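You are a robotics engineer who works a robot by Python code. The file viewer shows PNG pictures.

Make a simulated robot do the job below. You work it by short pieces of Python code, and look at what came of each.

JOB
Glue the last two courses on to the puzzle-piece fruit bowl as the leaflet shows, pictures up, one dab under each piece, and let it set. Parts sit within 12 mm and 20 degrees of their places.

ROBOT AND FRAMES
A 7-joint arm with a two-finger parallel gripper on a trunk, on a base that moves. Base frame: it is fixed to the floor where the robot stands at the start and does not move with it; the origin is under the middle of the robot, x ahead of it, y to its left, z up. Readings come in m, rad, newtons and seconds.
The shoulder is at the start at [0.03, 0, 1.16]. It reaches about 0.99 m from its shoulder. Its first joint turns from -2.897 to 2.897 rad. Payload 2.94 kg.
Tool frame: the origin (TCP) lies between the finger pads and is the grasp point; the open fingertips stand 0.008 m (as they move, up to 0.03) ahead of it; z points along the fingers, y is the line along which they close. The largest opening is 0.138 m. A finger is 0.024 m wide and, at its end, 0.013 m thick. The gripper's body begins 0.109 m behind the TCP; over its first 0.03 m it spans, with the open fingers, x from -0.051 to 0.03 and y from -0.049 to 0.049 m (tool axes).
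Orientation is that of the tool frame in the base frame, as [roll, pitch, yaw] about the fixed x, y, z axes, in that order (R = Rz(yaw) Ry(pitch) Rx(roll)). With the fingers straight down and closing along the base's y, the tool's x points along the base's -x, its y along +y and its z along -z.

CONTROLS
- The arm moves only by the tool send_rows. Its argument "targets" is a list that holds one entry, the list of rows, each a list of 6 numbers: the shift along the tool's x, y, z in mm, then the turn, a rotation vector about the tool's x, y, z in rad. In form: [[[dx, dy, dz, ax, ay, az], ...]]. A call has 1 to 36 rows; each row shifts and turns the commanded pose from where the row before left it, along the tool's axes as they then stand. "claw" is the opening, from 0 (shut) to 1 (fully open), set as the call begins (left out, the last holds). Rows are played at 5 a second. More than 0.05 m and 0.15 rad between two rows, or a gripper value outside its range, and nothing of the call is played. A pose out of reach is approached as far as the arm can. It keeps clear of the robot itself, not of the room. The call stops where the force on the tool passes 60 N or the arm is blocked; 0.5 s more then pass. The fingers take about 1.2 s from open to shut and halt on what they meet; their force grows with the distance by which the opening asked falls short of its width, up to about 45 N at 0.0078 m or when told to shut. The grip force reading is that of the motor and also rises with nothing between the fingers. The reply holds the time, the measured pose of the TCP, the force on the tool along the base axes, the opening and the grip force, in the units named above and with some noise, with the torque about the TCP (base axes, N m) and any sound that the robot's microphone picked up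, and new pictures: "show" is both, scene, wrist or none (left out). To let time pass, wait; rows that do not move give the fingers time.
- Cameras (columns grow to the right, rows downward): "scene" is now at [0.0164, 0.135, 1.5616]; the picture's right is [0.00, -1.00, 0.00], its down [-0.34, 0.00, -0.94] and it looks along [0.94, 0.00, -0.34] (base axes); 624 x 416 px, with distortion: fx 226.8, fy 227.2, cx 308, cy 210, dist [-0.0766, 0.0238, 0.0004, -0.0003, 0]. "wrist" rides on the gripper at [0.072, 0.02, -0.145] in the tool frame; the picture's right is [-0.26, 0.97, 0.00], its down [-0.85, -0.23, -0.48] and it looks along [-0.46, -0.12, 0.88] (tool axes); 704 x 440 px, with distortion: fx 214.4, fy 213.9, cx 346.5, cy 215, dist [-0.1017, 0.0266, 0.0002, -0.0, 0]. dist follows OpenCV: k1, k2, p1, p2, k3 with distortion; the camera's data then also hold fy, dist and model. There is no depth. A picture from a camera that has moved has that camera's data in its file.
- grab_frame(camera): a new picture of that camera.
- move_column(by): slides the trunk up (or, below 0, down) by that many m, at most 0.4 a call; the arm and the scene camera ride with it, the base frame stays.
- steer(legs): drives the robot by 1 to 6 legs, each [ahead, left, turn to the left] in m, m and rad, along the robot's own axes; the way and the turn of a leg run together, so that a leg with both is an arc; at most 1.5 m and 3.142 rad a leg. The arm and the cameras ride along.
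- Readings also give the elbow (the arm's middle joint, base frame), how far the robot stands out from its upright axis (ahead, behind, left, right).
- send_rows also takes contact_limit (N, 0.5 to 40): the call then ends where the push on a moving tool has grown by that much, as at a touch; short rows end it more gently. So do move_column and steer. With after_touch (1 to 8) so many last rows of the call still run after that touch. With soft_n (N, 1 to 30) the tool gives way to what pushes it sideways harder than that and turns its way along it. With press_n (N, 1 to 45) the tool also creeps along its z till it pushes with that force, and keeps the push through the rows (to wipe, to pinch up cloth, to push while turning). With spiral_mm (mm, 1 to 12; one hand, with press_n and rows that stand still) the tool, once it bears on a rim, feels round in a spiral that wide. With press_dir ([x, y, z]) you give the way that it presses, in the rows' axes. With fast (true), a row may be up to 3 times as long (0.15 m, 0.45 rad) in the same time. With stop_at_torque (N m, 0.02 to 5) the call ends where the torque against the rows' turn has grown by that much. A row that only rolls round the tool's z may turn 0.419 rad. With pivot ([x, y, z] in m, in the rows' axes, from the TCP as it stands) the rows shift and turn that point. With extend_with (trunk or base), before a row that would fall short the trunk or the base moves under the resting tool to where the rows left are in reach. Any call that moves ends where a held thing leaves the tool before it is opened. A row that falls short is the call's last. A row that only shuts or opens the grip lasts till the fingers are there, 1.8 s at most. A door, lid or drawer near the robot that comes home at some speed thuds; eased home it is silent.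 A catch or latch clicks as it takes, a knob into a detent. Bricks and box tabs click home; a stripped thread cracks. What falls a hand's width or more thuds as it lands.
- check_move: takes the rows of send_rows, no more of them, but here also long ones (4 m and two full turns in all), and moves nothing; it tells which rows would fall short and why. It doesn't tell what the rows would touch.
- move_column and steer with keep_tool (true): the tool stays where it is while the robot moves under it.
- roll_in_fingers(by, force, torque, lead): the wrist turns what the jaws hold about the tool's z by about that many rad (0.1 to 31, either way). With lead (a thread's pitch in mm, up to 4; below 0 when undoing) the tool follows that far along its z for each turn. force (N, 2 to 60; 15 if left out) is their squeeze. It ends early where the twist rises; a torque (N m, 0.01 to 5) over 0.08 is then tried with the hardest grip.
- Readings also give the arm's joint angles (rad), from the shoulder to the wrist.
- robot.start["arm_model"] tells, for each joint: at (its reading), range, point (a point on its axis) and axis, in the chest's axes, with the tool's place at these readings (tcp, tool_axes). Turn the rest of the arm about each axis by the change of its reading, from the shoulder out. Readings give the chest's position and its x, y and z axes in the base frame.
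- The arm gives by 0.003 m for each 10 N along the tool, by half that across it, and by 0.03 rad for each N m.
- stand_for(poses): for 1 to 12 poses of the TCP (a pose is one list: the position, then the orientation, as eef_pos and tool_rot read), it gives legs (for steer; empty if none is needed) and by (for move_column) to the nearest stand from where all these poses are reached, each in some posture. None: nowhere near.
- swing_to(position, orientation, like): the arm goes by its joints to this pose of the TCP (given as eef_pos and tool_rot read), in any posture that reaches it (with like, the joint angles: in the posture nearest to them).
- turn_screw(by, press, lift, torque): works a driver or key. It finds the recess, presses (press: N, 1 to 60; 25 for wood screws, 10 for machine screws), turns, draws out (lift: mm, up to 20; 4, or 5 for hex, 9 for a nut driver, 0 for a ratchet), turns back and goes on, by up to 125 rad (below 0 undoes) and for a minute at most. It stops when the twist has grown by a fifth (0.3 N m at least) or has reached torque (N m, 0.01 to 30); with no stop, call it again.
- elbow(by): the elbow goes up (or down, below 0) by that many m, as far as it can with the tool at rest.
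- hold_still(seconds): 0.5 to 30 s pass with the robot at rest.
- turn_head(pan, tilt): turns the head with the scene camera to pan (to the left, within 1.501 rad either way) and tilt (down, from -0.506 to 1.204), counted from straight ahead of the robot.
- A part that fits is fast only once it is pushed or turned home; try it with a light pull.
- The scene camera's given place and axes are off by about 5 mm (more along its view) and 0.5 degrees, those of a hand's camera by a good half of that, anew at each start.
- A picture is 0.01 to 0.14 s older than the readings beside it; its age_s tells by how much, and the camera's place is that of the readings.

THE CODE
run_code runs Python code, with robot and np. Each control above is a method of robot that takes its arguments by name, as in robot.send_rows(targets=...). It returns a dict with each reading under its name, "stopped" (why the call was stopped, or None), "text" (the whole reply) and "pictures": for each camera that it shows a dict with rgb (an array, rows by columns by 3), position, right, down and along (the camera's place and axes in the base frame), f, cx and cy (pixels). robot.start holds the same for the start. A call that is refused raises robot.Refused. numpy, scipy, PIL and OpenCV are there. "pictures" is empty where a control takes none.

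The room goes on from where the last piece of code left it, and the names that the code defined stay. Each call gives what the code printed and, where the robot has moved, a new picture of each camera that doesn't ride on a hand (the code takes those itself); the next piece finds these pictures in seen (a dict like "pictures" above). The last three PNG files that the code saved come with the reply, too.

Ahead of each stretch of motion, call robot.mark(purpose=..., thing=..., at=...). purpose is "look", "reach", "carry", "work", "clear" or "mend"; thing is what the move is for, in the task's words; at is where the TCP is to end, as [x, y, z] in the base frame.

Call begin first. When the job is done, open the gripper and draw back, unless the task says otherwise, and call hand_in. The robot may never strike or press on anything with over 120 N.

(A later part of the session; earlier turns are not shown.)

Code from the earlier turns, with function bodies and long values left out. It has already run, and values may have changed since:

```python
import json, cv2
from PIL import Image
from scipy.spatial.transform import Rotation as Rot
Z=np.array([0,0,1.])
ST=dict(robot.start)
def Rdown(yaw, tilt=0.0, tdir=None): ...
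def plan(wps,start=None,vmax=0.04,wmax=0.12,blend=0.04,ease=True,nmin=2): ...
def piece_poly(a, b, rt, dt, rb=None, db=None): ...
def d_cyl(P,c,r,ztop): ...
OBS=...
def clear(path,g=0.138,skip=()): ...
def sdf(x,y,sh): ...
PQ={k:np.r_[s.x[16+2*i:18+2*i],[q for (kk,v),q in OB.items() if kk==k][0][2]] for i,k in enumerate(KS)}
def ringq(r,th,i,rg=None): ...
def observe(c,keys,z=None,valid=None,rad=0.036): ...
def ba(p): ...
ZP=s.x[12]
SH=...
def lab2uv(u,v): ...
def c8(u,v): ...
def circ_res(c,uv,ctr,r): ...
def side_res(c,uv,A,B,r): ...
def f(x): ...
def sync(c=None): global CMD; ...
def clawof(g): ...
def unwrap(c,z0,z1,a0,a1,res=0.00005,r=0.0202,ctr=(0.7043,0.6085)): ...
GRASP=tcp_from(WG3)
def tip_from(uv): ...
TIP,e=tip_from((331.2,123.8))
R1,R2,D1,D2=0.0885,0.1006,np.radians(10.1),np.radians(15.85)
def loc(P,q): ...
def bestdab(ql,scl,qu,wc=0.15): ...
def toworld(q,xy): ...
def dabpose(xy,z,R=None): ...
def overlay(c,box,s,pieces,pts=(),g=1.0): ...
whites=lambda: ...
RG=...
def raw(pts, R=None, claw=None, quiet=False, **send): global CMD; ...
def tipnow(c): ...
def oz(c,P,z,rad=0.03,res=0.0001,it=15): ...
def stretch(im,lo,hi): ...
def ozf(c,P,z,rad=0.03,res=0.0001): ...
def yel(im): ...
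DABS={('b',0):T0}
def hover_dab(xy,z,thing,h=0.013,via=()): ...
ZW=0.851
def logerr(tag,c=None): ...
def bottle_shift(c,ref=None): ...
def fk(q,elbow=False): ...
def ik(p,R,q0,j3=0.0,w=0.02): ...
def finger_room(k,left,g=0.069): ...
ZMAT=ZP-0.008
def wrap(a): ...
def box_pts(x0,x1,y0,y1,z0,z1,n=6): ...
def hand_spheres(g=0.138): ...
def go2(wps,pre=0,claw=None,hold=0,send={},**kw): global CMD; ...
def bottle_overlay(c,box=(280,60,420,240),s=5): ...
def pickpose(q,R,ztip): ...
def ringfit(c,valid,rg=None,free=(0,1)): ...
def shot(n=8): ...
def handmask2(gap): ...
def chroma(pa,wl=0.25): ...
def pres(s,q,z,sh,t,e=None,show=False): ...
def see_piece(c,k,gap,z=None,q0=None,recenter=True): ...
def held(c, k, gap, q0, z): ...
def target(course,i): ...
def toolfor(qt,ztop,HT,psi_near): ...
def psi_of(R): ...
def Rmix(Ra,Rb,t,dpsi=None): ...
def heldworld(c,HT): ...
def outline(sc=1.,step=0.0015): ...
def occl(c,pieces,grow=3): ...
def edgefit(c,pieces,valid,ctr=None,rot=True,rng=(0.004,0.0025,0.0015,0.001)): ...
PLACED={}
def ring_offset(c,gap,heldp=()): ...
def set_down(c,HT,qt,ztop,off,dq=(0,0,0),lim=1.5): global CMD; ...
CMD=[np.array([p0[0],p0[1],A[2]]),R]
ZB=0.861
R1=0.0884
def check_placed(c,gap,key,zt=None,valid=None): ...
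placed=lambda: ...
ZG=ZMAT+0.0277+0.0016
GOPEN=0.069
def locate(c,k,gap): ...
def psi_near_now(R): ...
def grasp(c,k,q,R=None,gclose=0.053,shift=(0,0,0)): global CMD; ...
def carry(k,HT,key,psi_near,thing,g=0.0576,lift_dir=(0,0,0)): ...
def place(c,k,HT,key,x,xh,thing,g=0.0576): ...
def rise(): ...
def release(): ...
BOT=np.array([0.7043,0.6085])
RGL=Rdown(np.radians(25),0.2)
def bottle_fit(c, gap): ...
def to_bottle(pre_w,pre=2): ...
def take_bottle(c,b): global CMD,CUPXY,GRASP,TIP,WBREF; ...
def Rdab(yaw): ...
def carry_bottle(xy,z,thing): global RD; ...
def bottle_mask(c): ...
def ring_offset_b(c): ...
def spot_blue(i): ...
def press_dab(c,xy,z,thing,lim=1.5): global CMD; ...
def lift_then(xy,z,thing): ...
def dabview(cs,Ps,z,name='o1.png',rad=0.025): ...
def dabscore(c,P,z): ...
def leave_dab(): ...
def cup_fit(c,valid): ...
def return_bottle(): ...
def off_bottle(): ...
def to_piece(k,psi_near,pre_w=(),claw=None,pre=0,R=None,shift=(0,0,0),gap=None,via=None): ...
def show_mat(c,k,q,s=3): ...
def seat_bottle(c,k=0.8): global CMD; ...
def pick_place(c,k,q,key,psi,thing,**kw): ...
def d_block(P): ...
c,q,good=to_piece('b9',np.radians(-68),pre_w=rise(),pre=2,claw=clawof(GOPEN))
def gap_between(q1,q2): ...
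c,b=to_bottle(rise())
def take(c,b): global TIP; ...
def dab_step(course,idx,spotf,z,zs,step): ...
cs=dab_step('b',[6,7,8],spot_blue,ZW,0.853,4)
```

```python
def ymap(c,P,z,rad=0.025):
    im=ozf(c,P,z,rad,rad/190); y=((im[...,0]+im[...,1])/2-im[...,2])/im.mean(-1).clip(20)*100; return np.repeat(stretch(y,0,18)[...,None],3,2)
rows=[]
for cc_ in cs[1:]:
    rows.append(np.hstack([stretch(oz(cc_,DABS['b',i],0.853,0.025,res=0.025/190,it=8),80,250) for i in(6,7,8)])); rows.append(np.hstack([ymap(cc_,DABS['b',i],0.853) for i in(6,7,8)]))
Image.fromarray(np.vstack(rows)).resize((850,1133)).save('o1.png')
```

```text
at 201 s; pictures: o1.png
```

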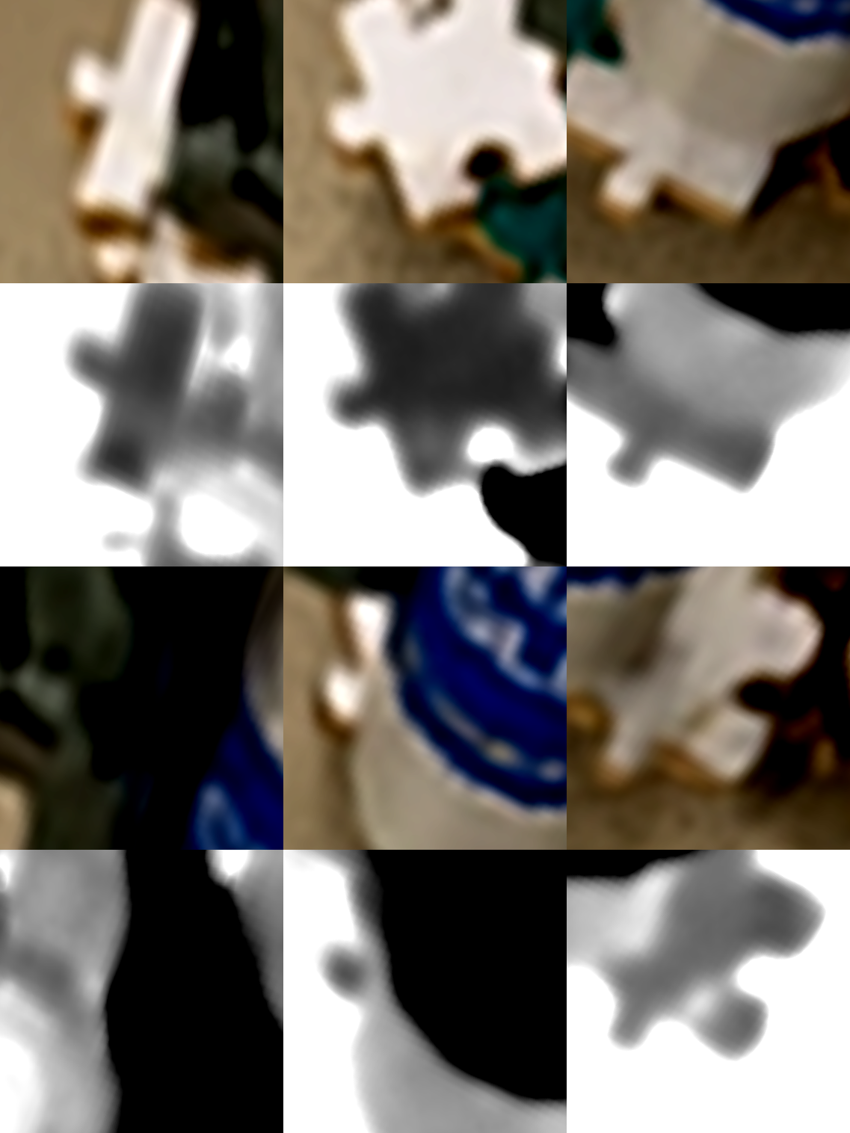

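```python
p0,R0_=CMD; g=GRASP[0]; u=(g-p0)*[1,1,0]; u/=np.linalg.norm(u)
go2([(np.r_[(p0+u*0.115)[:2],p0[2]+0.012],Rmix(R0_,GRASP[1],0.15))]); c=logerr('passing',shot(24))
Image.fromarray(np.vstack([np.hstack([stretch(oz(c,DABS['b',i],0.853,0.025,res=0.025/190,it=8),80,250) for i in(6,7,8)]),np.hstack([ymap(c,DABS['b',i],0.853) for i in(6,7,8)])])).save('o1.png')
print([dabscore(c,DABS['b',i],0.853) for i in(6,7,8)])
```

```text
passing A-C mm [2.1 0.4 1.1] rot [-0.004  0.002  0.002] t 202.1
[(15.5, 12.4, (np.float64(1.9), np.float64(2.9))), (9.9, 4.6, (np.float64(-1.4), np.float64(3.1))), (10.9, 5.9, (np.float64(0.9), np.float64(-3.4)))]
at 202 s; pictures: scene, o1.png
```

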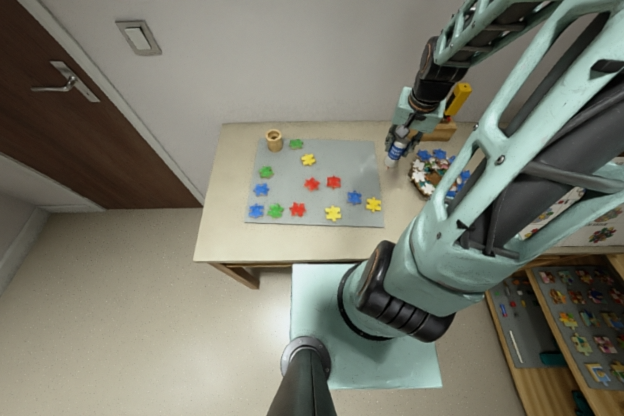

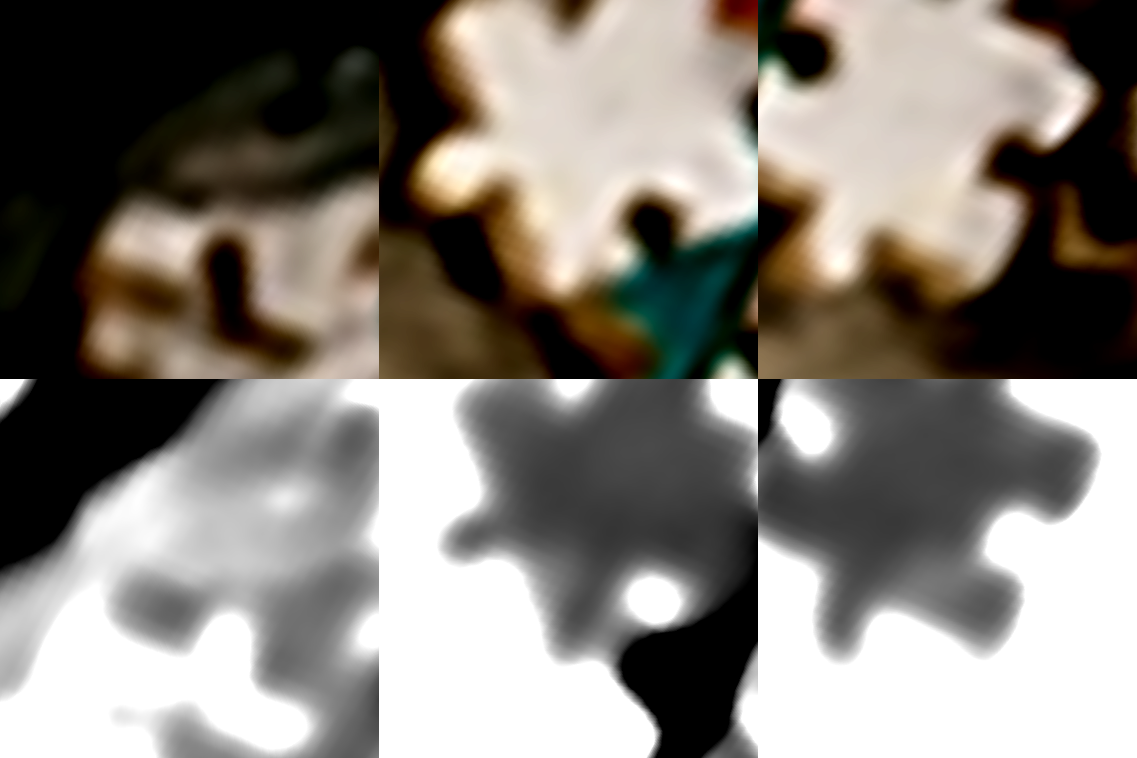

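```python
c,xc,sh=return_bottle(); assert np.abs(sh).max()<1.5
ok=seat_bottle(c)
if ok:
    c,q,good=to_piece('b2',np.radians(21),pre_w=off_bottle(),pre=2,claw=clawof(GOPEN)); show_mat(c,'b2',q,2)
```

```text
over cup A-C mm [ 3.8  0.1 -0.3] rot [ 0.001 -0.002 -0.005] t 205.2
shift px [-0.0557 -0.0381] cup-BOT [1. 0.] 29.5 43 tip-BOT [6.  0.7] [-0.218, 0.75, 0.368, 1.377, -0.405, 0.888, 0.527]
seat stopped in row 20: of 20 corr [-3.  -0.1] A-grasp [ 0.1  2.2 -0.1] F [-0.4, 0.2, -0.1] t 209.7
clear {'leaf': 0.711, 'wall': 0.199, 'tools': 0.481, 'glue': 0.029} room ('g2', np.float64(34.3)) psi 21
hover b2 A-C mm [ 1.5  0.7 -0.7] rot [0.004 0.002 0.   ] t 213.2
b2 seen-map [-1.3  0.7 -0. ] cost 1.78 frac 1.00 colour fill 1.00
   edge [-1.1 -0.3 -0.5] 119 0.79
True [-0.414, 0.744, 0.319, 1.861, -0.38, 0.597, 0.862]
at 213 s; pictures: scene, o1.png
```

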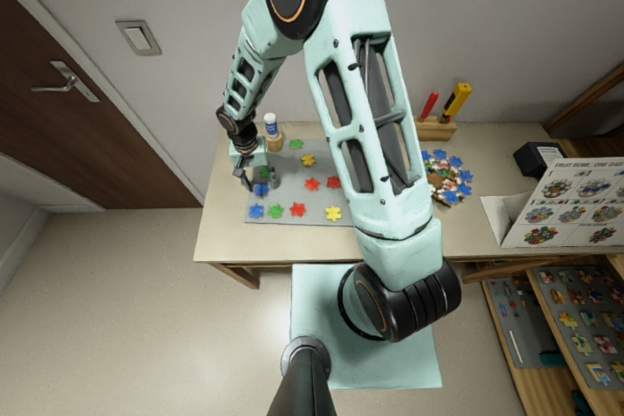

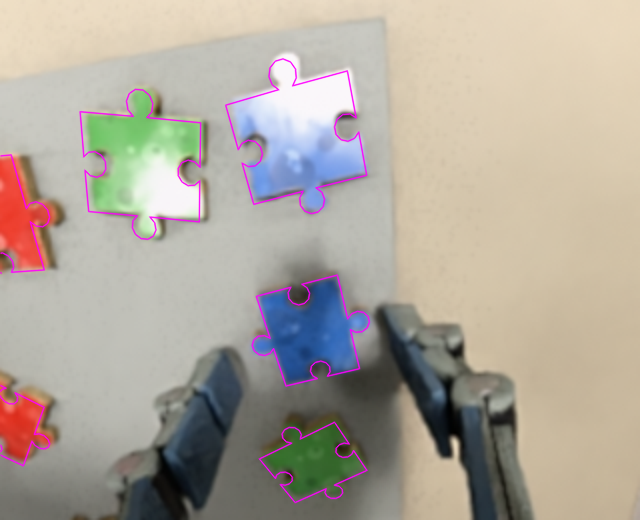

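```python
assert good
c,HT,g,q1=grasp(c,'b2',q); assert abs(g-0.0576)<0.0015
pT,RT=toolfor(target('b',6),ZB,HT,np.radians(-9)); p0,R0_=CMD; pv=pT+[0.028,0.03,0.04]; u=(pv-p0)*[1,1,0]; u/=np.linalg.norm(u)
w=[(p0+Z*0.018,R0_,0.018),(np.r_[(p0+u*0.05)[:2],0.905],Rmix(R0_,RT,0.12)),(pv,RT)]; print(clear(plan(w),0.058))
robot.mark(purpose='carry',thing='blue puzzle piece, step 4, first place',at=[float(v) for v in pT])
go2(w); c=logerr('way in',shot(24))
Image.fromarray(np.vstack([np.hstack([stretch(oz(c,DABS['b',i],0.853,0.025,res=0.025/190,it=8),80,250) for i in(6,7,8)]),np.hstack([ymap(c,DABS['b',i],0.853) for i in(6,7,8)])])).save('o1.png')
print([dabscore(c,DABS['b',i],0.853) for i in(6,7,8)])
```

```text
down A-goal [1.  0.3 0.4] None F [0.6, -0.9, 0.3]
closed A-goal [ 1.2 -0.1  1.2] gap 0.0575 grip 17.8 F [-0.6, 0.0, 1.1] t 215.9
   in hand [ 0.9  0.9 -0.1] 111 0.74
   HT [-0.1  0.5 22.5]
{'leaf': 0.252, 'wall': 0.209, 'tools': 0.119, 'glue': 0.124}
way in A-C mm [ 1.8  0.  -2.2] rot [-0.    -0.004  0.003] t 219.8
[(11.8, 5.4, (np.float64(1.1), np.float64(1.6))), (8.9, 3.1, (np.float64(-0.9), np.float64(1.4))), (7.4, 3.1, (np.float64(0.9), np.float64(-3.4)))]
at 220 s; pictures: scene, o1.png
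```

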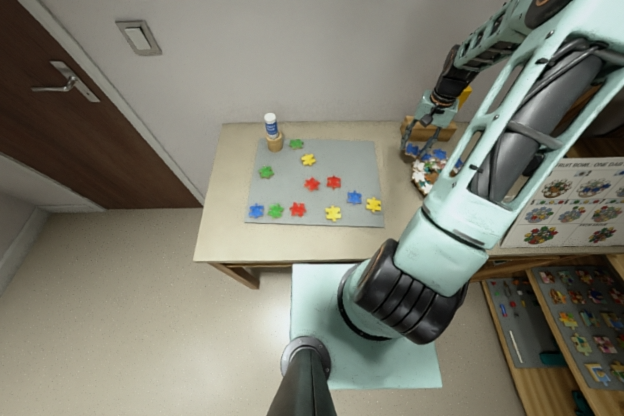

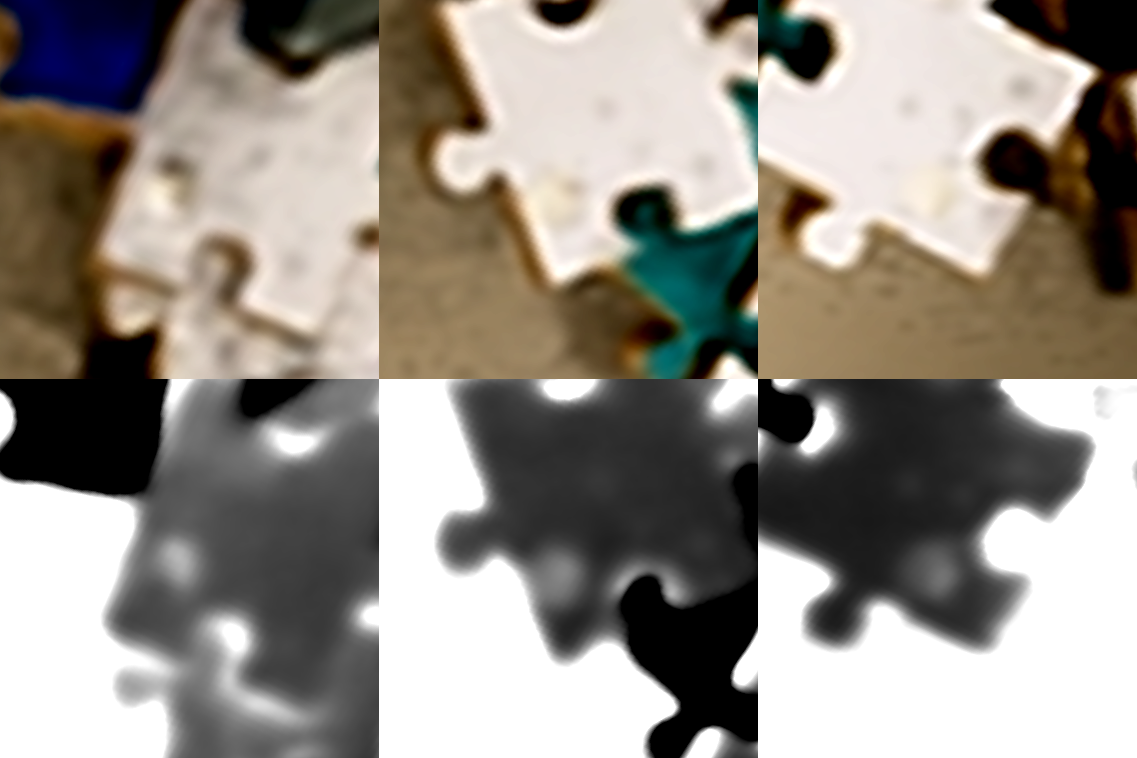

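```python
def hover_check(k,HT,key,g=0.0576):
    c=logerr('hover',shot()); qh,zh=heldworld(c,HT); xh,n,rms=edgefit(c,[(qh,zh,1)],handmask2(g),ctr=qh); print('   held',(xh*[1e3,1e3,57.3]).round(1),n)
    x,nr=ring_offset(c,g,[(qh,zh,1)]); return c,qh,zh,xh,x,(n>45 and np.linalg.norm(xh[:2])<0.0025 and nr>60 and np.linalg.norm(x[:2])<0.004)
go2([(pT+Z*0.026,RT),(pT+Z*0.013,RT,0.02)])
c,qh,zh,xh,x,good=hover_check('b2',HT,('b',6)); assert good
check_placed(c,0.0576,('b',5),valid=handmask2(0.0576)&occl(c,[(qh,zh,1)]))
c2,ok=place(c,'b2',HT,('b',6),x,xh,'blue puzzle piece, step 4, first place'); assert ok
c,q,good=to_piece('b1',np.radians(110),pre_w=rise(),pre=2,claw=clawof(GOPEN)); show_mat(c,'b1',q,2)
```

```text
hover A-C mm [3.1 1.  0.2] rot [-0.001 -0.003  0.006] t 221.1
   held [-0.1 -0.3  0.1] 109
ring offset mm [ 0.1 -0.2] deg 0.22 n 282 rms 0.47
('b', 5) radial 1.4 tang -1.0 mm, turn -0.3 deg, n 101 rms 0.62
down stopped in row 11: corr [-1.6 -0.5] -0.2 top z 0.8608 F [-0.3, 0.2, 0.0] t 223.7
ring offset mm [-0.6  1.3] deg 0.07 n 284 rms 0.49
('b', 6) radial -2.3 tang -0.9 turn -0.4 dz -0.2
clear {'leaf': 0.216, 'wall': 0.246, 'tools': 0.14, 'glue': 0.172} room ('g1', np.float64(26.5)) psi 110
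hover b1 A-C mm [0.1 0.  0.6] rot [-0.002  0.003 -0.001] t 229.2
b1 seen-map [-1.7 -0.4 -1. ] cost 3.31 frac 1.00 colour fill 0.99
   edge [-0.4 -0.8 -0.4] 118 0.68
True [-0.298, 0.726, 0.609, 2.061, -0.752, 0.588, -0.215]
at 229 s; pictures: scene, o1.png
```

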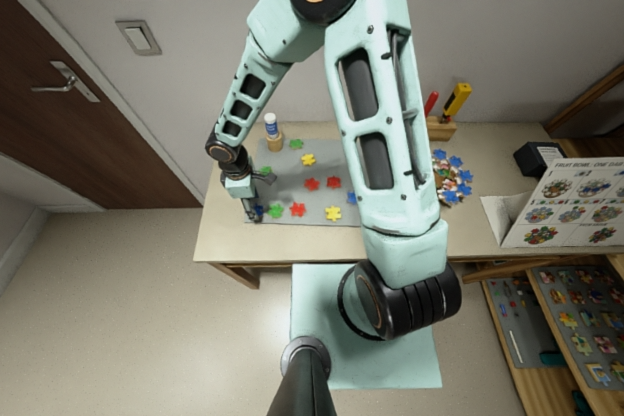

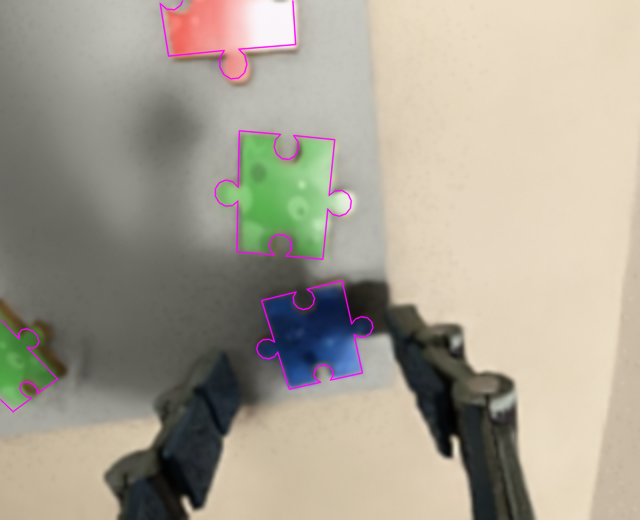

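```python
print(ST['elbow']); assert good
pick_place(c,'b1',q,('b',7),31,'blue puzzle piece, step 4, second place'); print(ST['elbow'])
c,q,good=to_piece('b4',np.radians(98),pre_w=rise(),pre=2,claw=clawof(GOPEN)); show_mat(c,'b4',q,2); print(ST['elbow'])
```

```text
[0.4283, 0.3613, 1.4139]
down A-goal [2.9 0.3 0.5] None F [0.0, 0.2, -0.8]
closed A-goal [2.8 0.6 0.4] gap 0.0578 grip 17.3 F [-0.5, 0.1, -0.2] t 231.8
   in hand [-0.2 -0.4 -0.4] 103 0.65
   HT [ 0.   0.3 21.7]
clear {'leaf': 0.192, 'wall': 0.309, 'tools': 0.18, 'glue': 0.186} 0.192 psi 32
hover A-C mm [1.2 1.3 1.4] rot [-0.004 -0.001  0.004] t 235.9
gap 0.0578 joints [0.843, 0.634, 0.361, 1.941, -0.368, 0.63, -0.541]
   held [ 0.  -0.4  0.6] 107 0.76
ring offset mm [-0.5  1. ] deg 0.15 n 208 rms 0.49
('b', 5) radial 1.2 tang -0.6 mm, turn 1.4 deg, n 48 rms 0.64
('b', 6) radial -1.5 tang 0.2 mm, turn -0.2 deg, n 97 rms 0.65
down stopped in row 10: corr [-1.3  0.7] -0.7 top z 0.8607 F [0.0, 1.2, 0.9] t 238.4
ring offset mm [-1.1  1.4] deg 0.23 n 212 rms 0.44
('b', 7) radial -2.1 tang -1.9 turn -0.2 dz -0.3
[0.4313, 0.0834, 1.4252]
clear {'leaf': 0.193, 'wall': 0.31, 'tools': 0.18, 'glue': 0.274} room ('y2', np.float64(28.3)) psi 98
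hover b4 A-C mm [ 1.9  0.4 -0.4] rot [0.002 0.004 0.003] t 242.2
b4 seen-map [-1.  -0.8  0.2] cost 2.56 frac 0.99 colour fill 0.99
   edge [-0.1 -0.6 -0.3] 114 0.69
True [0.527, 0.583, 0.504, 2.314, -0.731, 0.405, -0.86]
[0.4371, 0.1651, 1.447]
at 242 s; pictures: scene, hover_b7.png, o1.png
```

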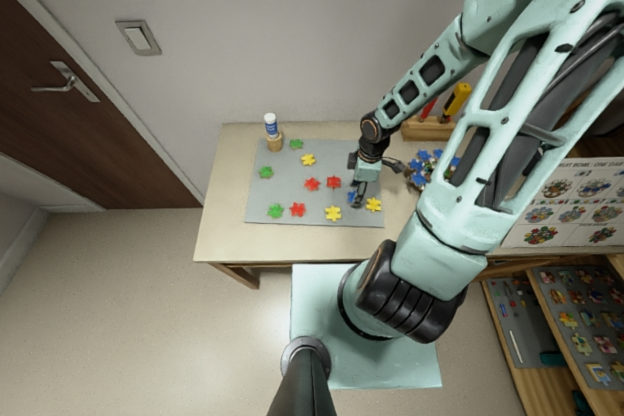

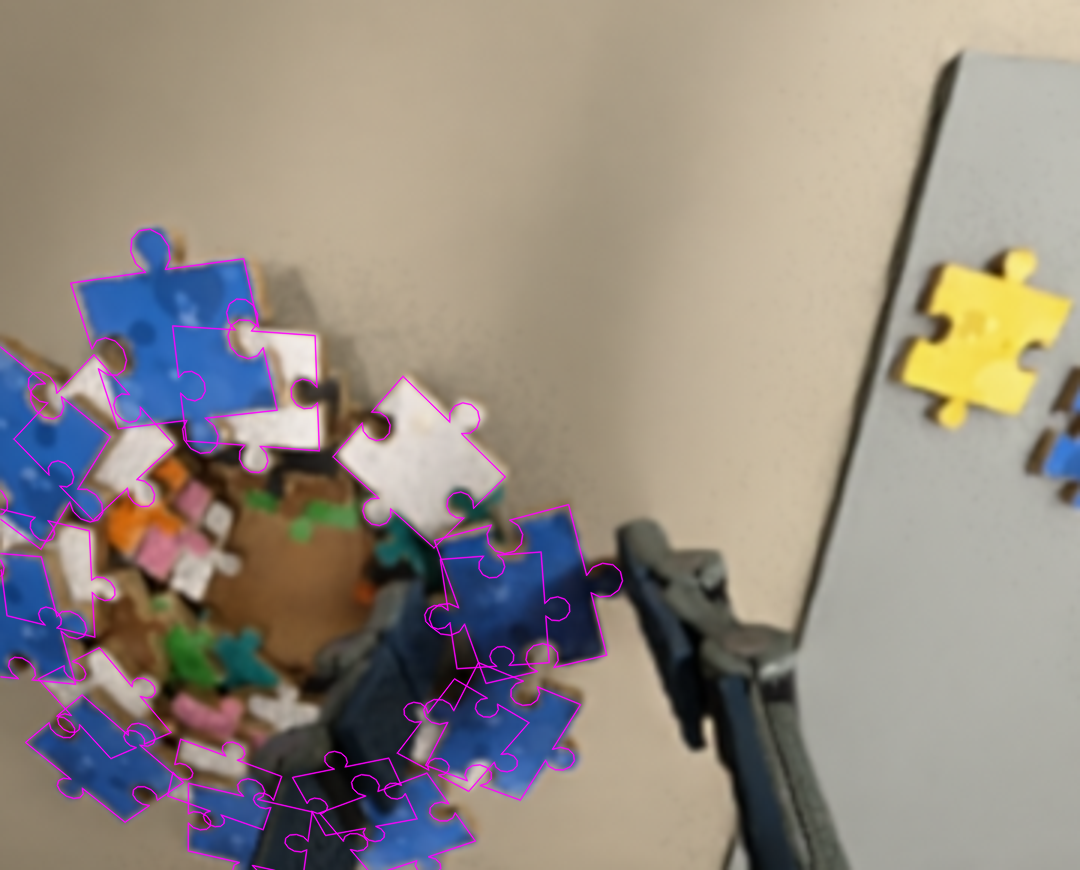

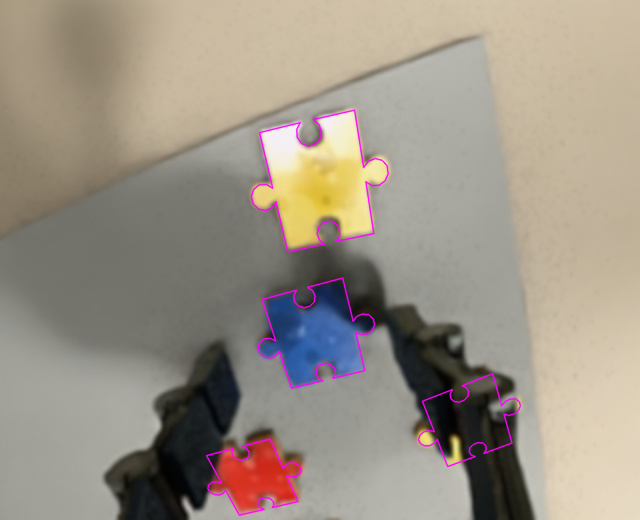

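```python
assert good
c,HT,g,q1=grasp(c,'b4',q); assert abs(g-0.0576)<0.0015
c,qh,zh,xh,x,good=carry('b4',HT,('b',8),np.radians(71),'blue puzzle piece, step 4, third place'); print(good)
vm=handmask2(0.0576)&occl(c,[(qh,zh,1)])
q7,_=check_placed(c,0.0576,('b',7),valid=vm); q0,_=check_placed(c,0.0576,('b',0),valid=vm)
qt=target('b',8); 
for dr in(0,0.001):
  for dt in(-0.002,-0.001,0,0.001):
    qq=np.r_[toworld(qt,(dr,dt))+x[:2],qt[2]]; print(dr,dt,round(gap_between(qq,q7)*1e3,1),round(gap_between(qq,q0)*1e3,1))
Image.fromarray(overlay(c,(170,0,530,290),3,placed()+[(qh+xh,zh,1)])).save('o1.png')
```

```text
down A-goal [-0.1 -0.2  1.1] None F [0.3, 0.2, -0.4]
closed A-goal [-0.3 -0.1  1.1] gap 0.0577 grip 17.2 F [0.5, 0.6, 0.2] t 245.1
   in hand [-0.3 -1.3 -1. ] 101 0.78
   HT [ 1.2  0.5 22.4]
clear {'leaf': 0.135, 'wall': 0.347, 'tools': 0.213, 'glue': 0.273} 0.134 psi 72
hover A-C mm [ 1.   0.4 -0.1] rot [-0.005  0.004  0.004] t 247.6
gap 0.0577 joints [1.096, 0.639, 0.515, 1.998, -0.52, 0.639, -1.241]
   held [ 0.4 -0.1  0.7] 106 0.77
ring offset mm [-2.2  1.4] deg 0.37 n 135 rms 0.6
True
('b', 7) radial -0.1 tang -1.1 mm, turn -0.6 deg, n 103 rms 0.64
('b', 0) radial 2.1 tang -1.5 mm, turn -0.4 deg, n 119 rms 0.65
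0 -0.002 3.2 5.5
0 -0.001 4.0 4.5
0 0 4.8 3.6
0 0.001 5.5 2.7
0.001 -0.002 3.9 5.8
0.001 -0.001 4.7 4.9
0.001 0 5.4 4.0
0.001 0.001 6.2 3.2
at 248 s; pictures: scene, o1.png
```

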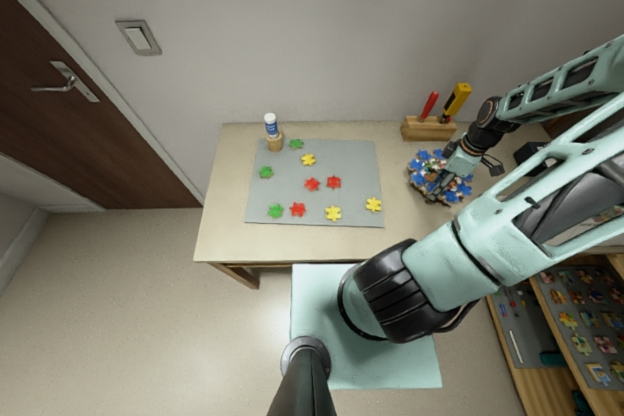

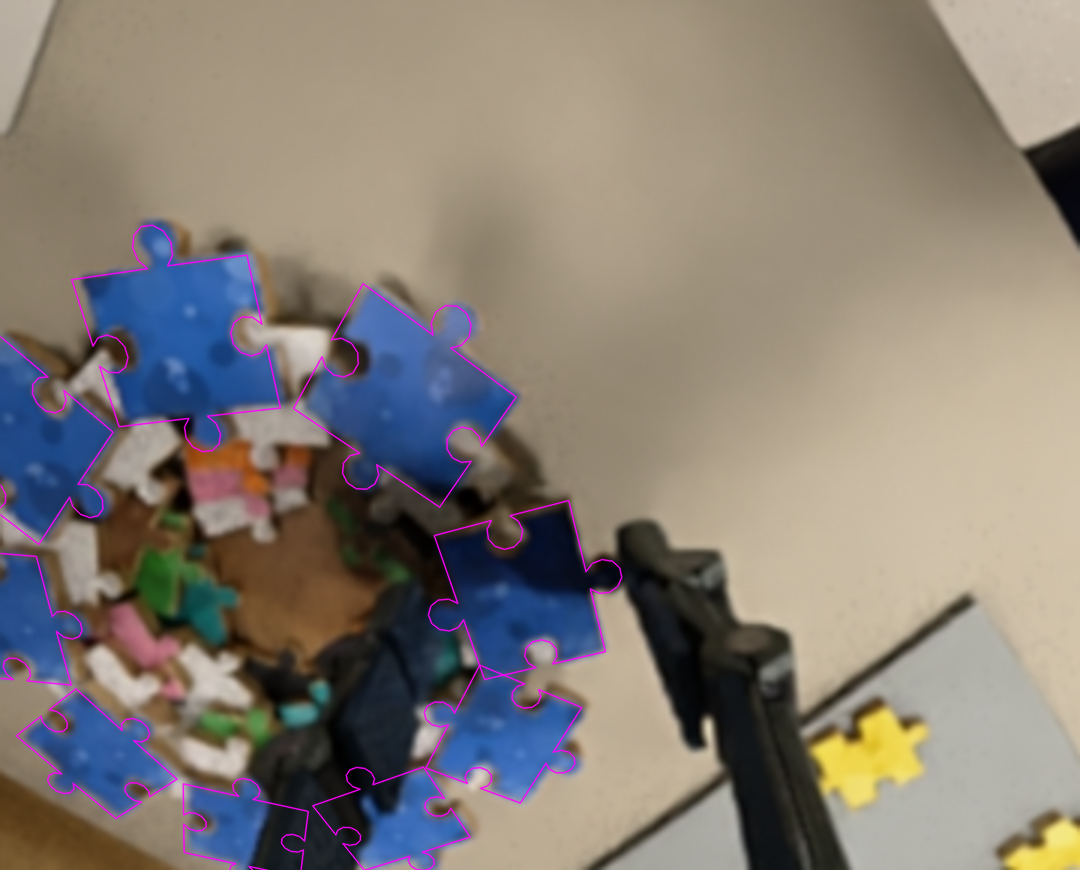

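```python
def blue_offset(c,valid,cov=()):
    bl=[(v['q'],v['z'],1) for k,v in PLACED.items() if k[0]=='b']; tp=[(v['q'],v['z'],1) for k,v in PLACED.items() if k[0]=='t']
    x,n,rms=edgefit(c,bl,valid&occl(c,tp+list(cov)),ctr=RG)
    if len(tp)>=2:
        x2,n2,_=edgefit(c,tp,valid&occl(c,list(cov)),ctr=RG); x=(x*n+x2*n2)/(n+n2+1e-9); n+=n2
    print('course offset mm',(x[:2]*1e3).round(1),'deg',round(np.degrees(x[2]),2),'n',n,'rms',round(rms*1e3,2)); globals().update(NB=n); return x
xb=blue_offset(c,handmask2(0.0576),[(qh,zh,1)])
x=(x+2*xb)/3
ring_offset_w=ring_offset
def ring_offset(c,gap,heldp=()):
    x=blue_offset(c,handmask2(gap),heldp); return x,NB
c2,ok=place(c,'b4',HT,('b',8),x,xh,'blue puzzle piece, step 4, third place'); assert ok
p0,R=CMD; w=rise()+[(p0+[0.03,0.05,0.10],Rmix(R,RGL,0.25))]
go2(w,pre=2,claw=clawof(GOPEN)); c=logerr('above',shot(16)); WBL=c
xw,_=ring_offset_w(c,GOPEN)
for i in range(9): check_placed(c,GOPEN,('b',i))
Image.fromarray(overlay(c,(150,40,470,280),4,[(target('b',i),ZB,1) for i in range(9)])).save('o1.png')
```

```text
course offset mm [-2.   0.8] deg -0.17 n 733 rms 0.71
down stopped in row 13: corr [-3.   0.9] -0.9 top z 0.8611 F [0.0, 0.2, -0.4] t 250.7
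course offset mm [-1.5  0.2] deg -0.38 n 738 rms 0.71
('b', 8) radial -0.9 tang -1.6 turn 0.0 dz 0.1
above A-C mm [1.6 1.2 0.3] rot [ 0.001 -0.002  0.002] t 252.9
ring offset mm [-1.3  2.3] deg -0.14 n 174 rms 0.67
('b', 0) radial 1.0 tang -2.5 mm, turn -0.5 deg, n 117 rms 0.69
('b', 1) radial -0.7 tang -1.7 mm, turn 0.6 deg, n 119 rms 0.65
('b', 2) radial -2.7 tang -1.4 mm, turn -0.4 deg, n 114 rms 0.84
('b', 3) radial -1.6 tang 1.8 mm, turn -0.4 deg, n 119 rms 0.73
('b', 4) radial -1.1 tang 1.7 mm, turn -0.4 deg, n 118 rms 0.76
('b', 5) radial -0.4 tang 2.1 mm, turn 1.9 deg, n 51 rms 0.95
('b', 6) radial -0.8 tang -0.1 mm, turn -1.9 deg, n 85 rms 0.81
('b', 7) radial 0.2 tang -2.4 mm, turn 0.0 deg, n 116 rms 0.74
('b', 8) radial 0.9 tang -3.6 mm, turn 0.8 deg, n 117 rms 0.63
at 253 s; pictures: scene, o1.png
```

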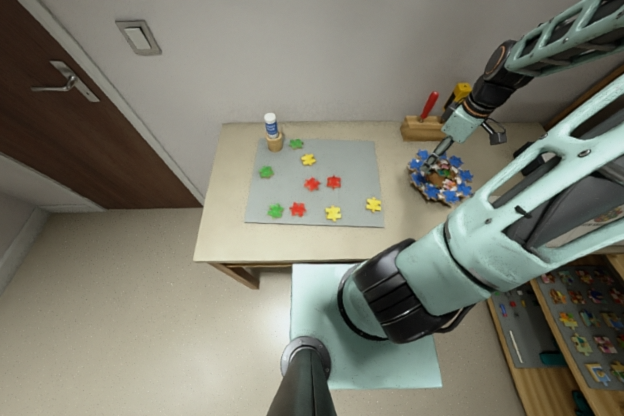

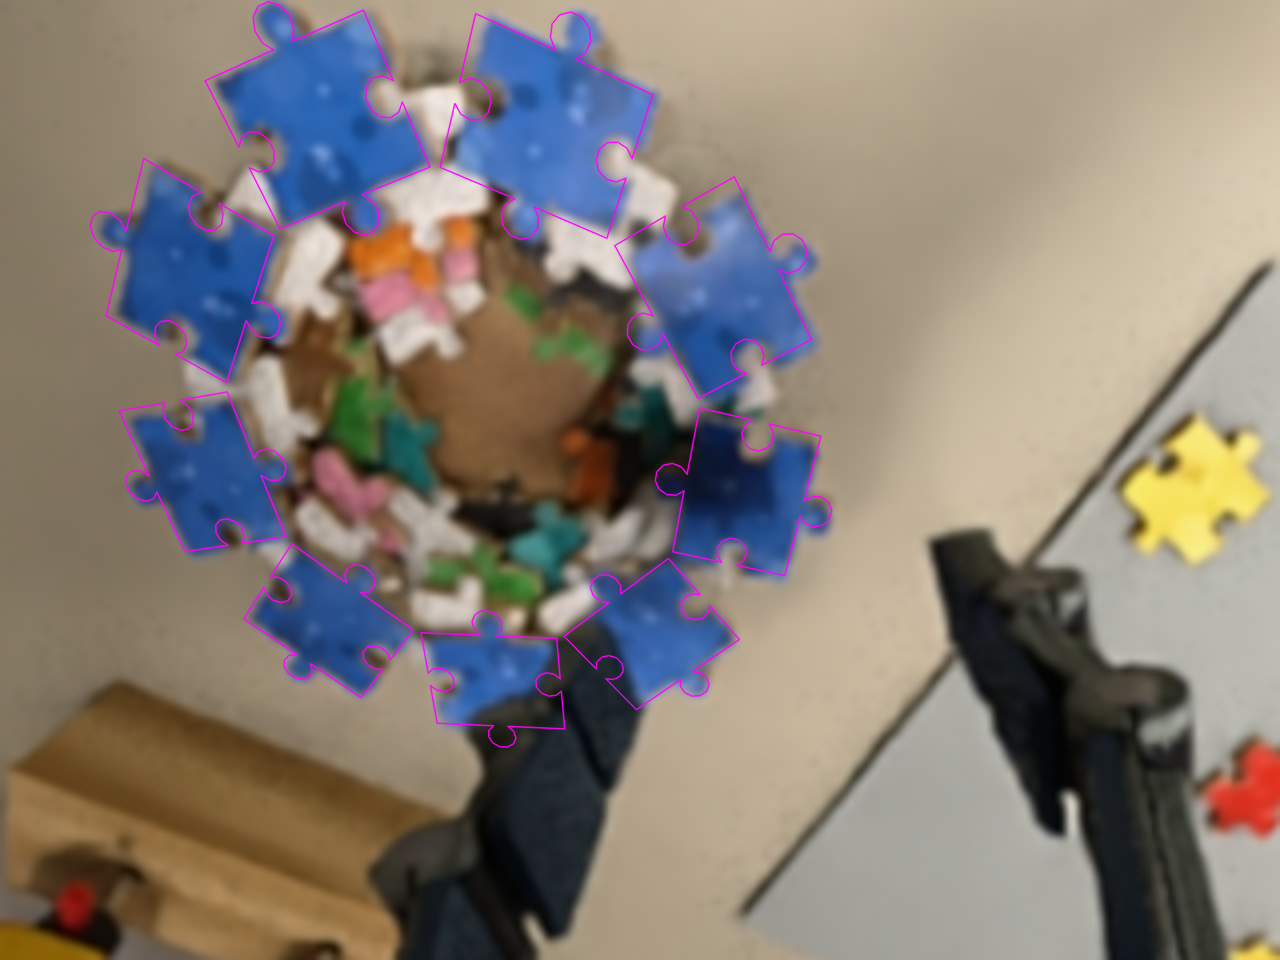

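```python
xv=blue_offset(c,handmask2(GOPEN))
for i in range(9):
    q0=PLACED['b',i]['q']; x_,n,_=edgefit(c,[(q0+np.r_[xv[:2],0],ZB,1)],handmask2(GOPEN),ctr=q0)
    if n>80: PLACED['b',i]['q']=q0+0.5*x_
def spot_top(i): return toworld(target('b',i),(0.0065,0.0065))
q=PQ['g3']; ax=np.array([np.cos(q[2]),np.sin(q[2]),0])
for ps in(q[2]-np.pi,q[2]):
  for off in(0,0.006,0.012):
    for tl in(0,0.08):
        R=Rdown(ps,tl,q[2]); p=pickpose(q,R,ZMAT+0.0025)-ax*off; S=hand_spheres(0.06); d=OBS['glue'](p+S[:,:3]@R.T)-S[:,3]
        T=np.eye(4); T[:3,:3]=R.T@Rot.from_euler('z',q[2]).as_matrix(); T[:3,3]=R.T@(np.r_[q[:2],ZP]-p); pT,RT=toolfor(target('t',2),ZB+0.008,T,np.radians(-73) if ps<q[2] else np.radians(107))
        print(round(np.degrees(ps)),off,tl,round(d.min(),4),S[d.argmin(),:3],clear([(pT,RT)],0.069)['leaf'])
c,b=to_bottle([(CMD[0]+[0,0.03,0.02],CMD[1])],pre=0)
```

```text
course offset mm [-1.3  2. ] deg -0.26 n 956 rms 0.76
-61 0 0 0.0167 [ 0.0932  0.0017 -0.135 ] 0.04
-61 0 0.08 0.0231 [ 0.0855  0.03   -0.135 ] 0.039
-61 0.006 0 0.0167 [ 0.0932  0.0017 -0.135 ] 0.039
-61 0.006 0.08 0.0233 [ 0.0893  0.0158 -0.135 ] 0.039
-61 0.012 0 0.0167 [ 0.0932  0.0017 -0.135 ] 0.039
-61 0.012 0.08 0.0233 [ 0.0893  0.0158 -0.135 ] 0.039
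119 0 0 0.0083 [-0.051  -0.0098 -0.115 ] 0.047
119 0 0.08 0.0193 [-0.051  -0.0098 -0.109 ] 0.04
119 0.006 0 0.0143 [-0.051  -0.0098 -0.115 ] 0.044
119 0.006 0.08 0.0253 [-0.051  -0.0098 -0.109 ] 0.039
119 0.012 0 0.0203 [-0.051  -0.0098 -0.115 ] 0.041
119 0.012 0.08 0.0313 [-0.051  -0.0098 -0.109 ] 0.039
clear {'leaf': 0.199, 'wall': 0.169, 'tools': 0.196, 'glue': 0.024}
pre-bottle A-C mm [0.6 1.3 0.3] rot [ 0.001  0.004 -0.001] t 256.5
[-0.166, 0.709, 0.447, 1.454, -0.45, 0.885, 0.576]
bottle top-BOT mm [-1.3  1.9] r 19.4 n 44
at 256 s; pictures: scene
```

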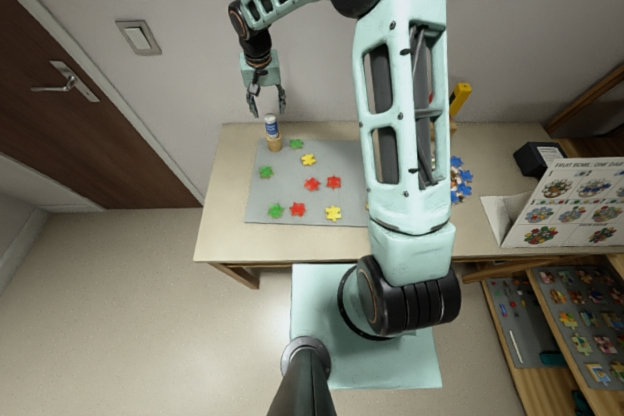

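```python
def dabscore(c,P,z):
    im=ozf(c,P,z+0.0005,0.008,0.00025); y=((im[...,0]+im[...,1])/2-im[...,2])/im.mean(-1)*100; n=y.shape[0]; yy,xx=np.mgrid[:n,:n]-n/2; rr=np.hypot(xx,yy)*0.25
    ys=cv2.GaussianBlur(y,(0,0),4); ys[rr>4.5]=-999; i=np.unravel_index(ys.argmax(),ys.shape)
    return round(float(ys.max()),1),round(float(np.percentile(y[(rr>5)&(rr<8)],30)),1),(float(round(-(i[0]-n/2)*0.25,1)),float(round(-(i[1]-n/2)*0.25,1)))
take(c,b)
cs=dab_step('t',[2,1,0],spot_top,ZW+0.008,ZB,5)
c=cs[-1]; Image.fromarray(overlay(c,(120,40,440,280),4,placed(),[[*DABS['t',i][:2],ZB] for i in range(3)])).save('o2.png')
```

```text
A-goal [ 2.8  0.9 -0.5]
gap 0.0396 grip 6.7 F [-0.5, 0.3, 1.0] A-goal [ 2.7  1.  -0.4]
TIP [ 0.0222 -0.      0.1086]
clear {'leaf': 0.054, 'wall': 0.154, 'tools': 0.164}
hover A-C mm [ 1.1 -0.4 -2.1] rot [-0.003 -0.002  0.002] t 264.5
gap 0.0396 shift px [-3.0215  0.7432] [1.014, 0.648, 0.271, 1.585, -0.141, 0.742, -0.25]
course offset mm [-1.3  0.2] deg 0.07 n 794 rms 0.74
dab stopped in row 14: F [-0.1, 0.1, -0.2] tip-want mm [ 2.2  0.9 -1.2] t 267.7
hover A-C mm [ 1.2 -0.2  0.9] rot [-0.003 -0.     0.001] t 269.3
   dab score (-22.9, -64.5, (-1.6, -4.1))
course offset mm [-0.7  0.5] deg 0.11 n 749 rms 0.77
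dab stopped in row 12: F [0.0, 0.8, -0.5] tip-want mm [ 1.5  1.3 -0.7] t 272.1
hover A-C mm [ 4.4  0.9 -1.2] rot [-0.002  0.001  0.002] t 273.8
   dab score (-38.0, -88.0, (4.1, -1.6))
course offset mm [-1.3  1.3] deg 0.26 n 518 rms 0.75
dab stopped in row 12: F [1.1, -0.1, 0.1] tip-want mm [ 0.5  0.6 -0.4] t 276.7
lift A-C mm [ 2.2 -0.5 -0.4] rot [-0.003  0.003  0.003] t 278.2
   dab score (3.9, -111.1, (-0.4, 0.1))
at 278 s; pictures: scene, o1.png, o2.png
```

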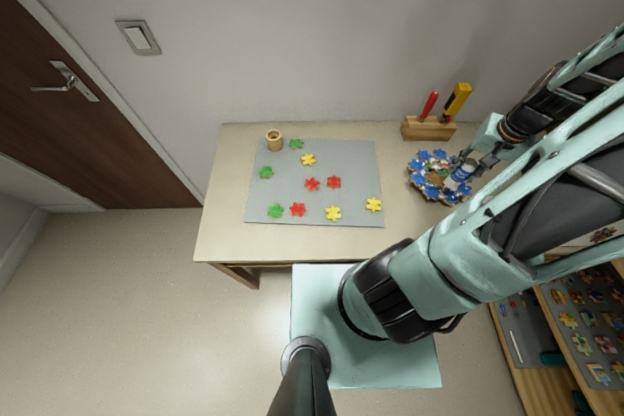

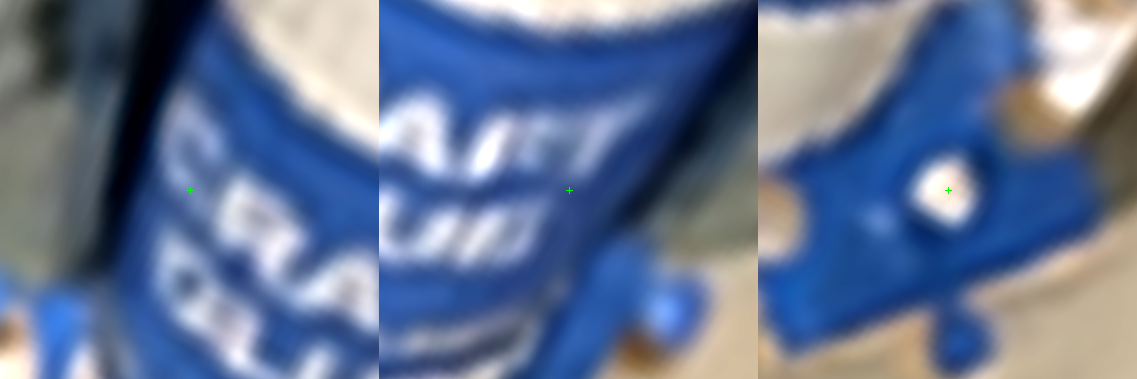

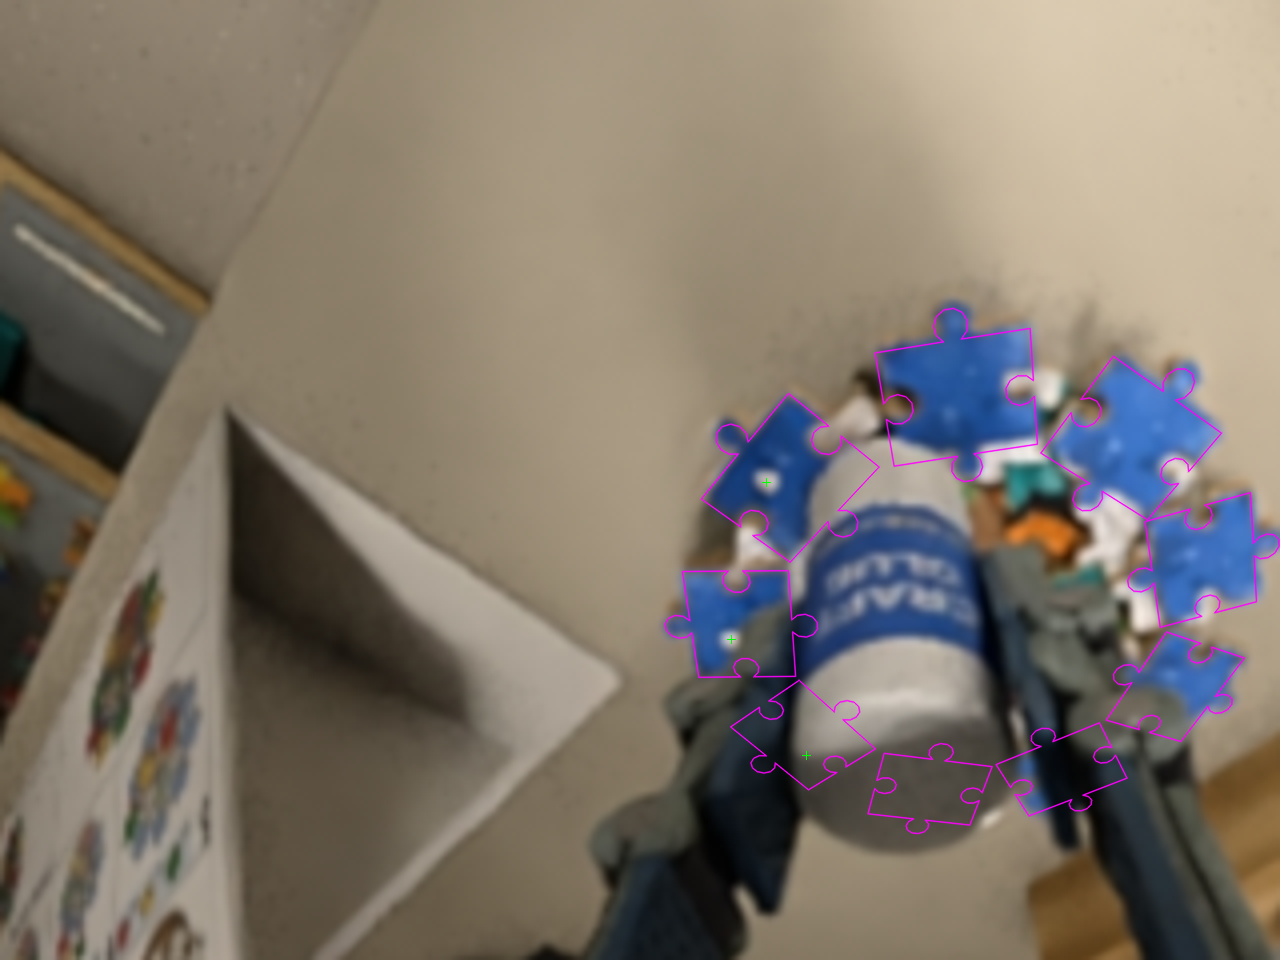

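```python
c,xc,sh=return_bottle(); assert np.abs(sh).max()<1.5
ok=seat_bottle(c); assert ok
q=PQ['g3']; ax=np.array([np.cos(q[2]),np.sin(q[2]),0]); Rg3=Rdown(q[2]-np.pi,0.08,q[2])
shg=pickpose(q,Rg3,ZMAT+0.0028)-ax*0.002-np.r_[q[:2],ZG]; print(shg)
c,q,good=to_piece('g3',np.radians(-61),pre_w=off_bottle(),pre=2,claw=clawof(0.060),R=Rg3,shift=shg,gap=0.060,via=[(np.r_[q[:2],1.0]-ax*0.025,0.9),(np.r_[q[:2],0.92]-ax*0.015,1.0)]); show_mat(c,'g3',q,3)
```

```text
over cup A-C mm [ 2.7  3.  -0.1] rot [-0.004 -0.002 -0.002] t 282.2
shift px [-0.0157 -0.0735] cup-BOT [0.8 1.5] 29.6 43 tip-BOT [4.3 4.1] [-0.15, 0.782, 0.49, 1.361, -0.506, 0.927, 0.586]
seat stopped in row 17: of 20 corr [-2.1 -2.4] A-grasp [ 0.5 -2.2  0.6] F [0.1, 0.2, 0.8] t 286.1
[ 0.002  -0.0037  0.0009]
clear {'leaf': 0.623, 'wall': 0.096, 'tools': 0.377, 'glue': 0.018} room ('y3', np.float64(48.3)) psi -61
hover g3 A-C mm [ 4.   1.  -0.3] rot [-0.001  0.002  0.001] t 291.4
g3 seen-map [ 0.3  0.8 -0.1] cost 1.92 frac 0.96 colour fill 0.96
   edge [0.3 0.9 2. ] 111 0.93
True [-0.129, 1.016, 0.225, 1.241, -0.141, 0.904, 1.667]
at 291 s; pictures: scene, o1.png
```

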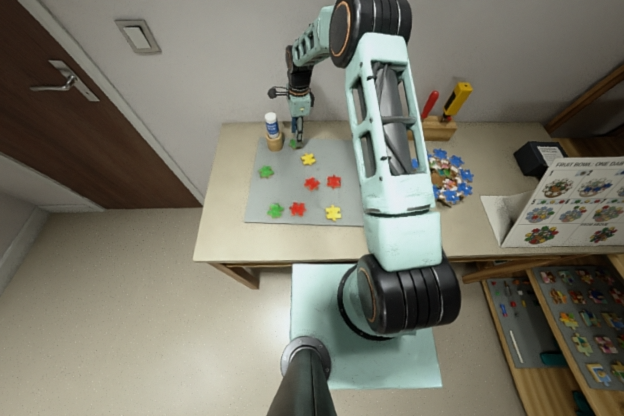

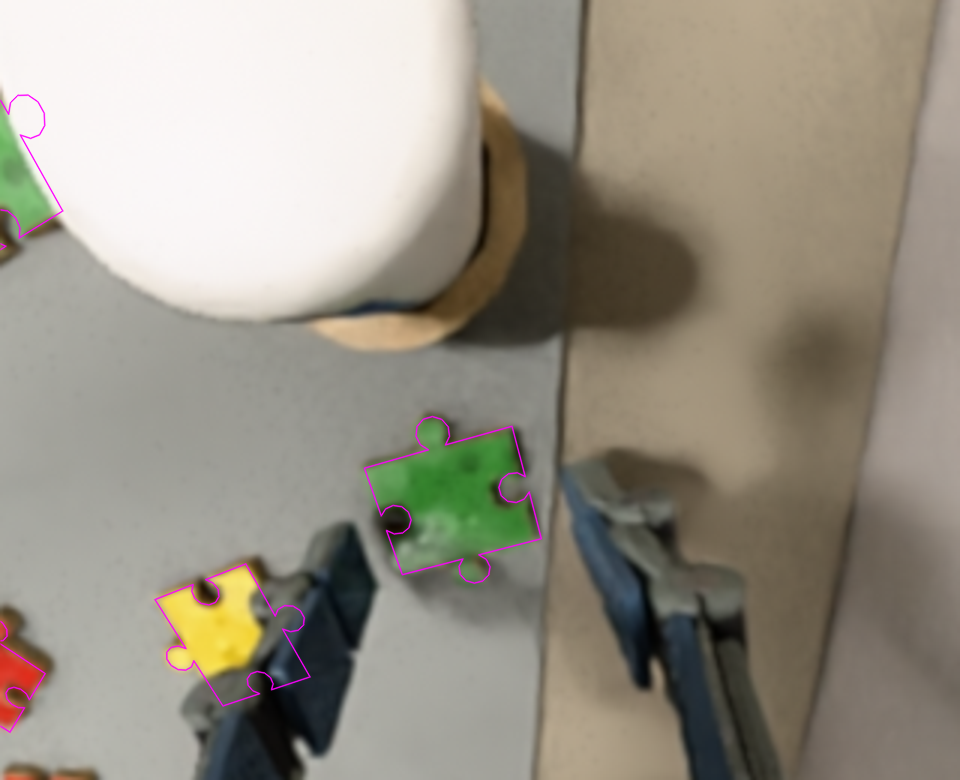

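```python
CMD[0]=CMD[0]+[0.0024,0.0007,0]
q[2]-=0.015
Rg3=Rdown(q[2]-np.pi,0.08,q[2])
out=grasp(c,'g3',q,R=Rg3,gclose=0.043,shift=shg); c,HT,g,q1=out; assert abs(g-0.0475)<0.0015
Image.fromarray(overlay(c,(260,110,440,260),4,[(q1,ZP,1)])).save('o2.png')
c,qh,zh,xh,x,good=carry('g3',HT,('t',2),np.radians(-73),'green puzzle piece, step 5',g=0.0475,lift_dir=-ax*0.05); print(good)
Image.fromarray(overlay(c,(170,0,530,290),3,placed()+[(qh+xh,zh,1)],[[*DABS['t',i][:2],ZB] for i in range(3)])).save('o1.png')
```

```text
down A-goal [ 0.1 -1.1 -0.2] None F [0.2, -0.1, -0.4]
closed A-goal [-0.  -1.1 -0.2] gap 0.0474 grip 17.8 F [-0.4, -0.3, -0.2] t 294.4
   in hand [ 0.3  0.4 -1.7] 83 0.71
   HT [ 3.7  0.5 22.4]
clear {'leaf': 0.041, 'wall': 0.098, 'tools': 0.087, 'glue': 0.024} 0.041 psi -71
hover A-C mm [ 0.1 -0.4  1.7] rot [-0.008 -0.    -0.003] t 298.9
gap 0.0474 joints [0.902, 0.932, 0.14, 1.246, -0.08, 1.03, 0.74]
   held [ 0.  -0.2  2.1] 85 0.78
course offset mm [0.9 0.7] deg 0.01 n 636 rms 0.67
True
at 299 s; pictures: scene, o2.png, o1.png
```

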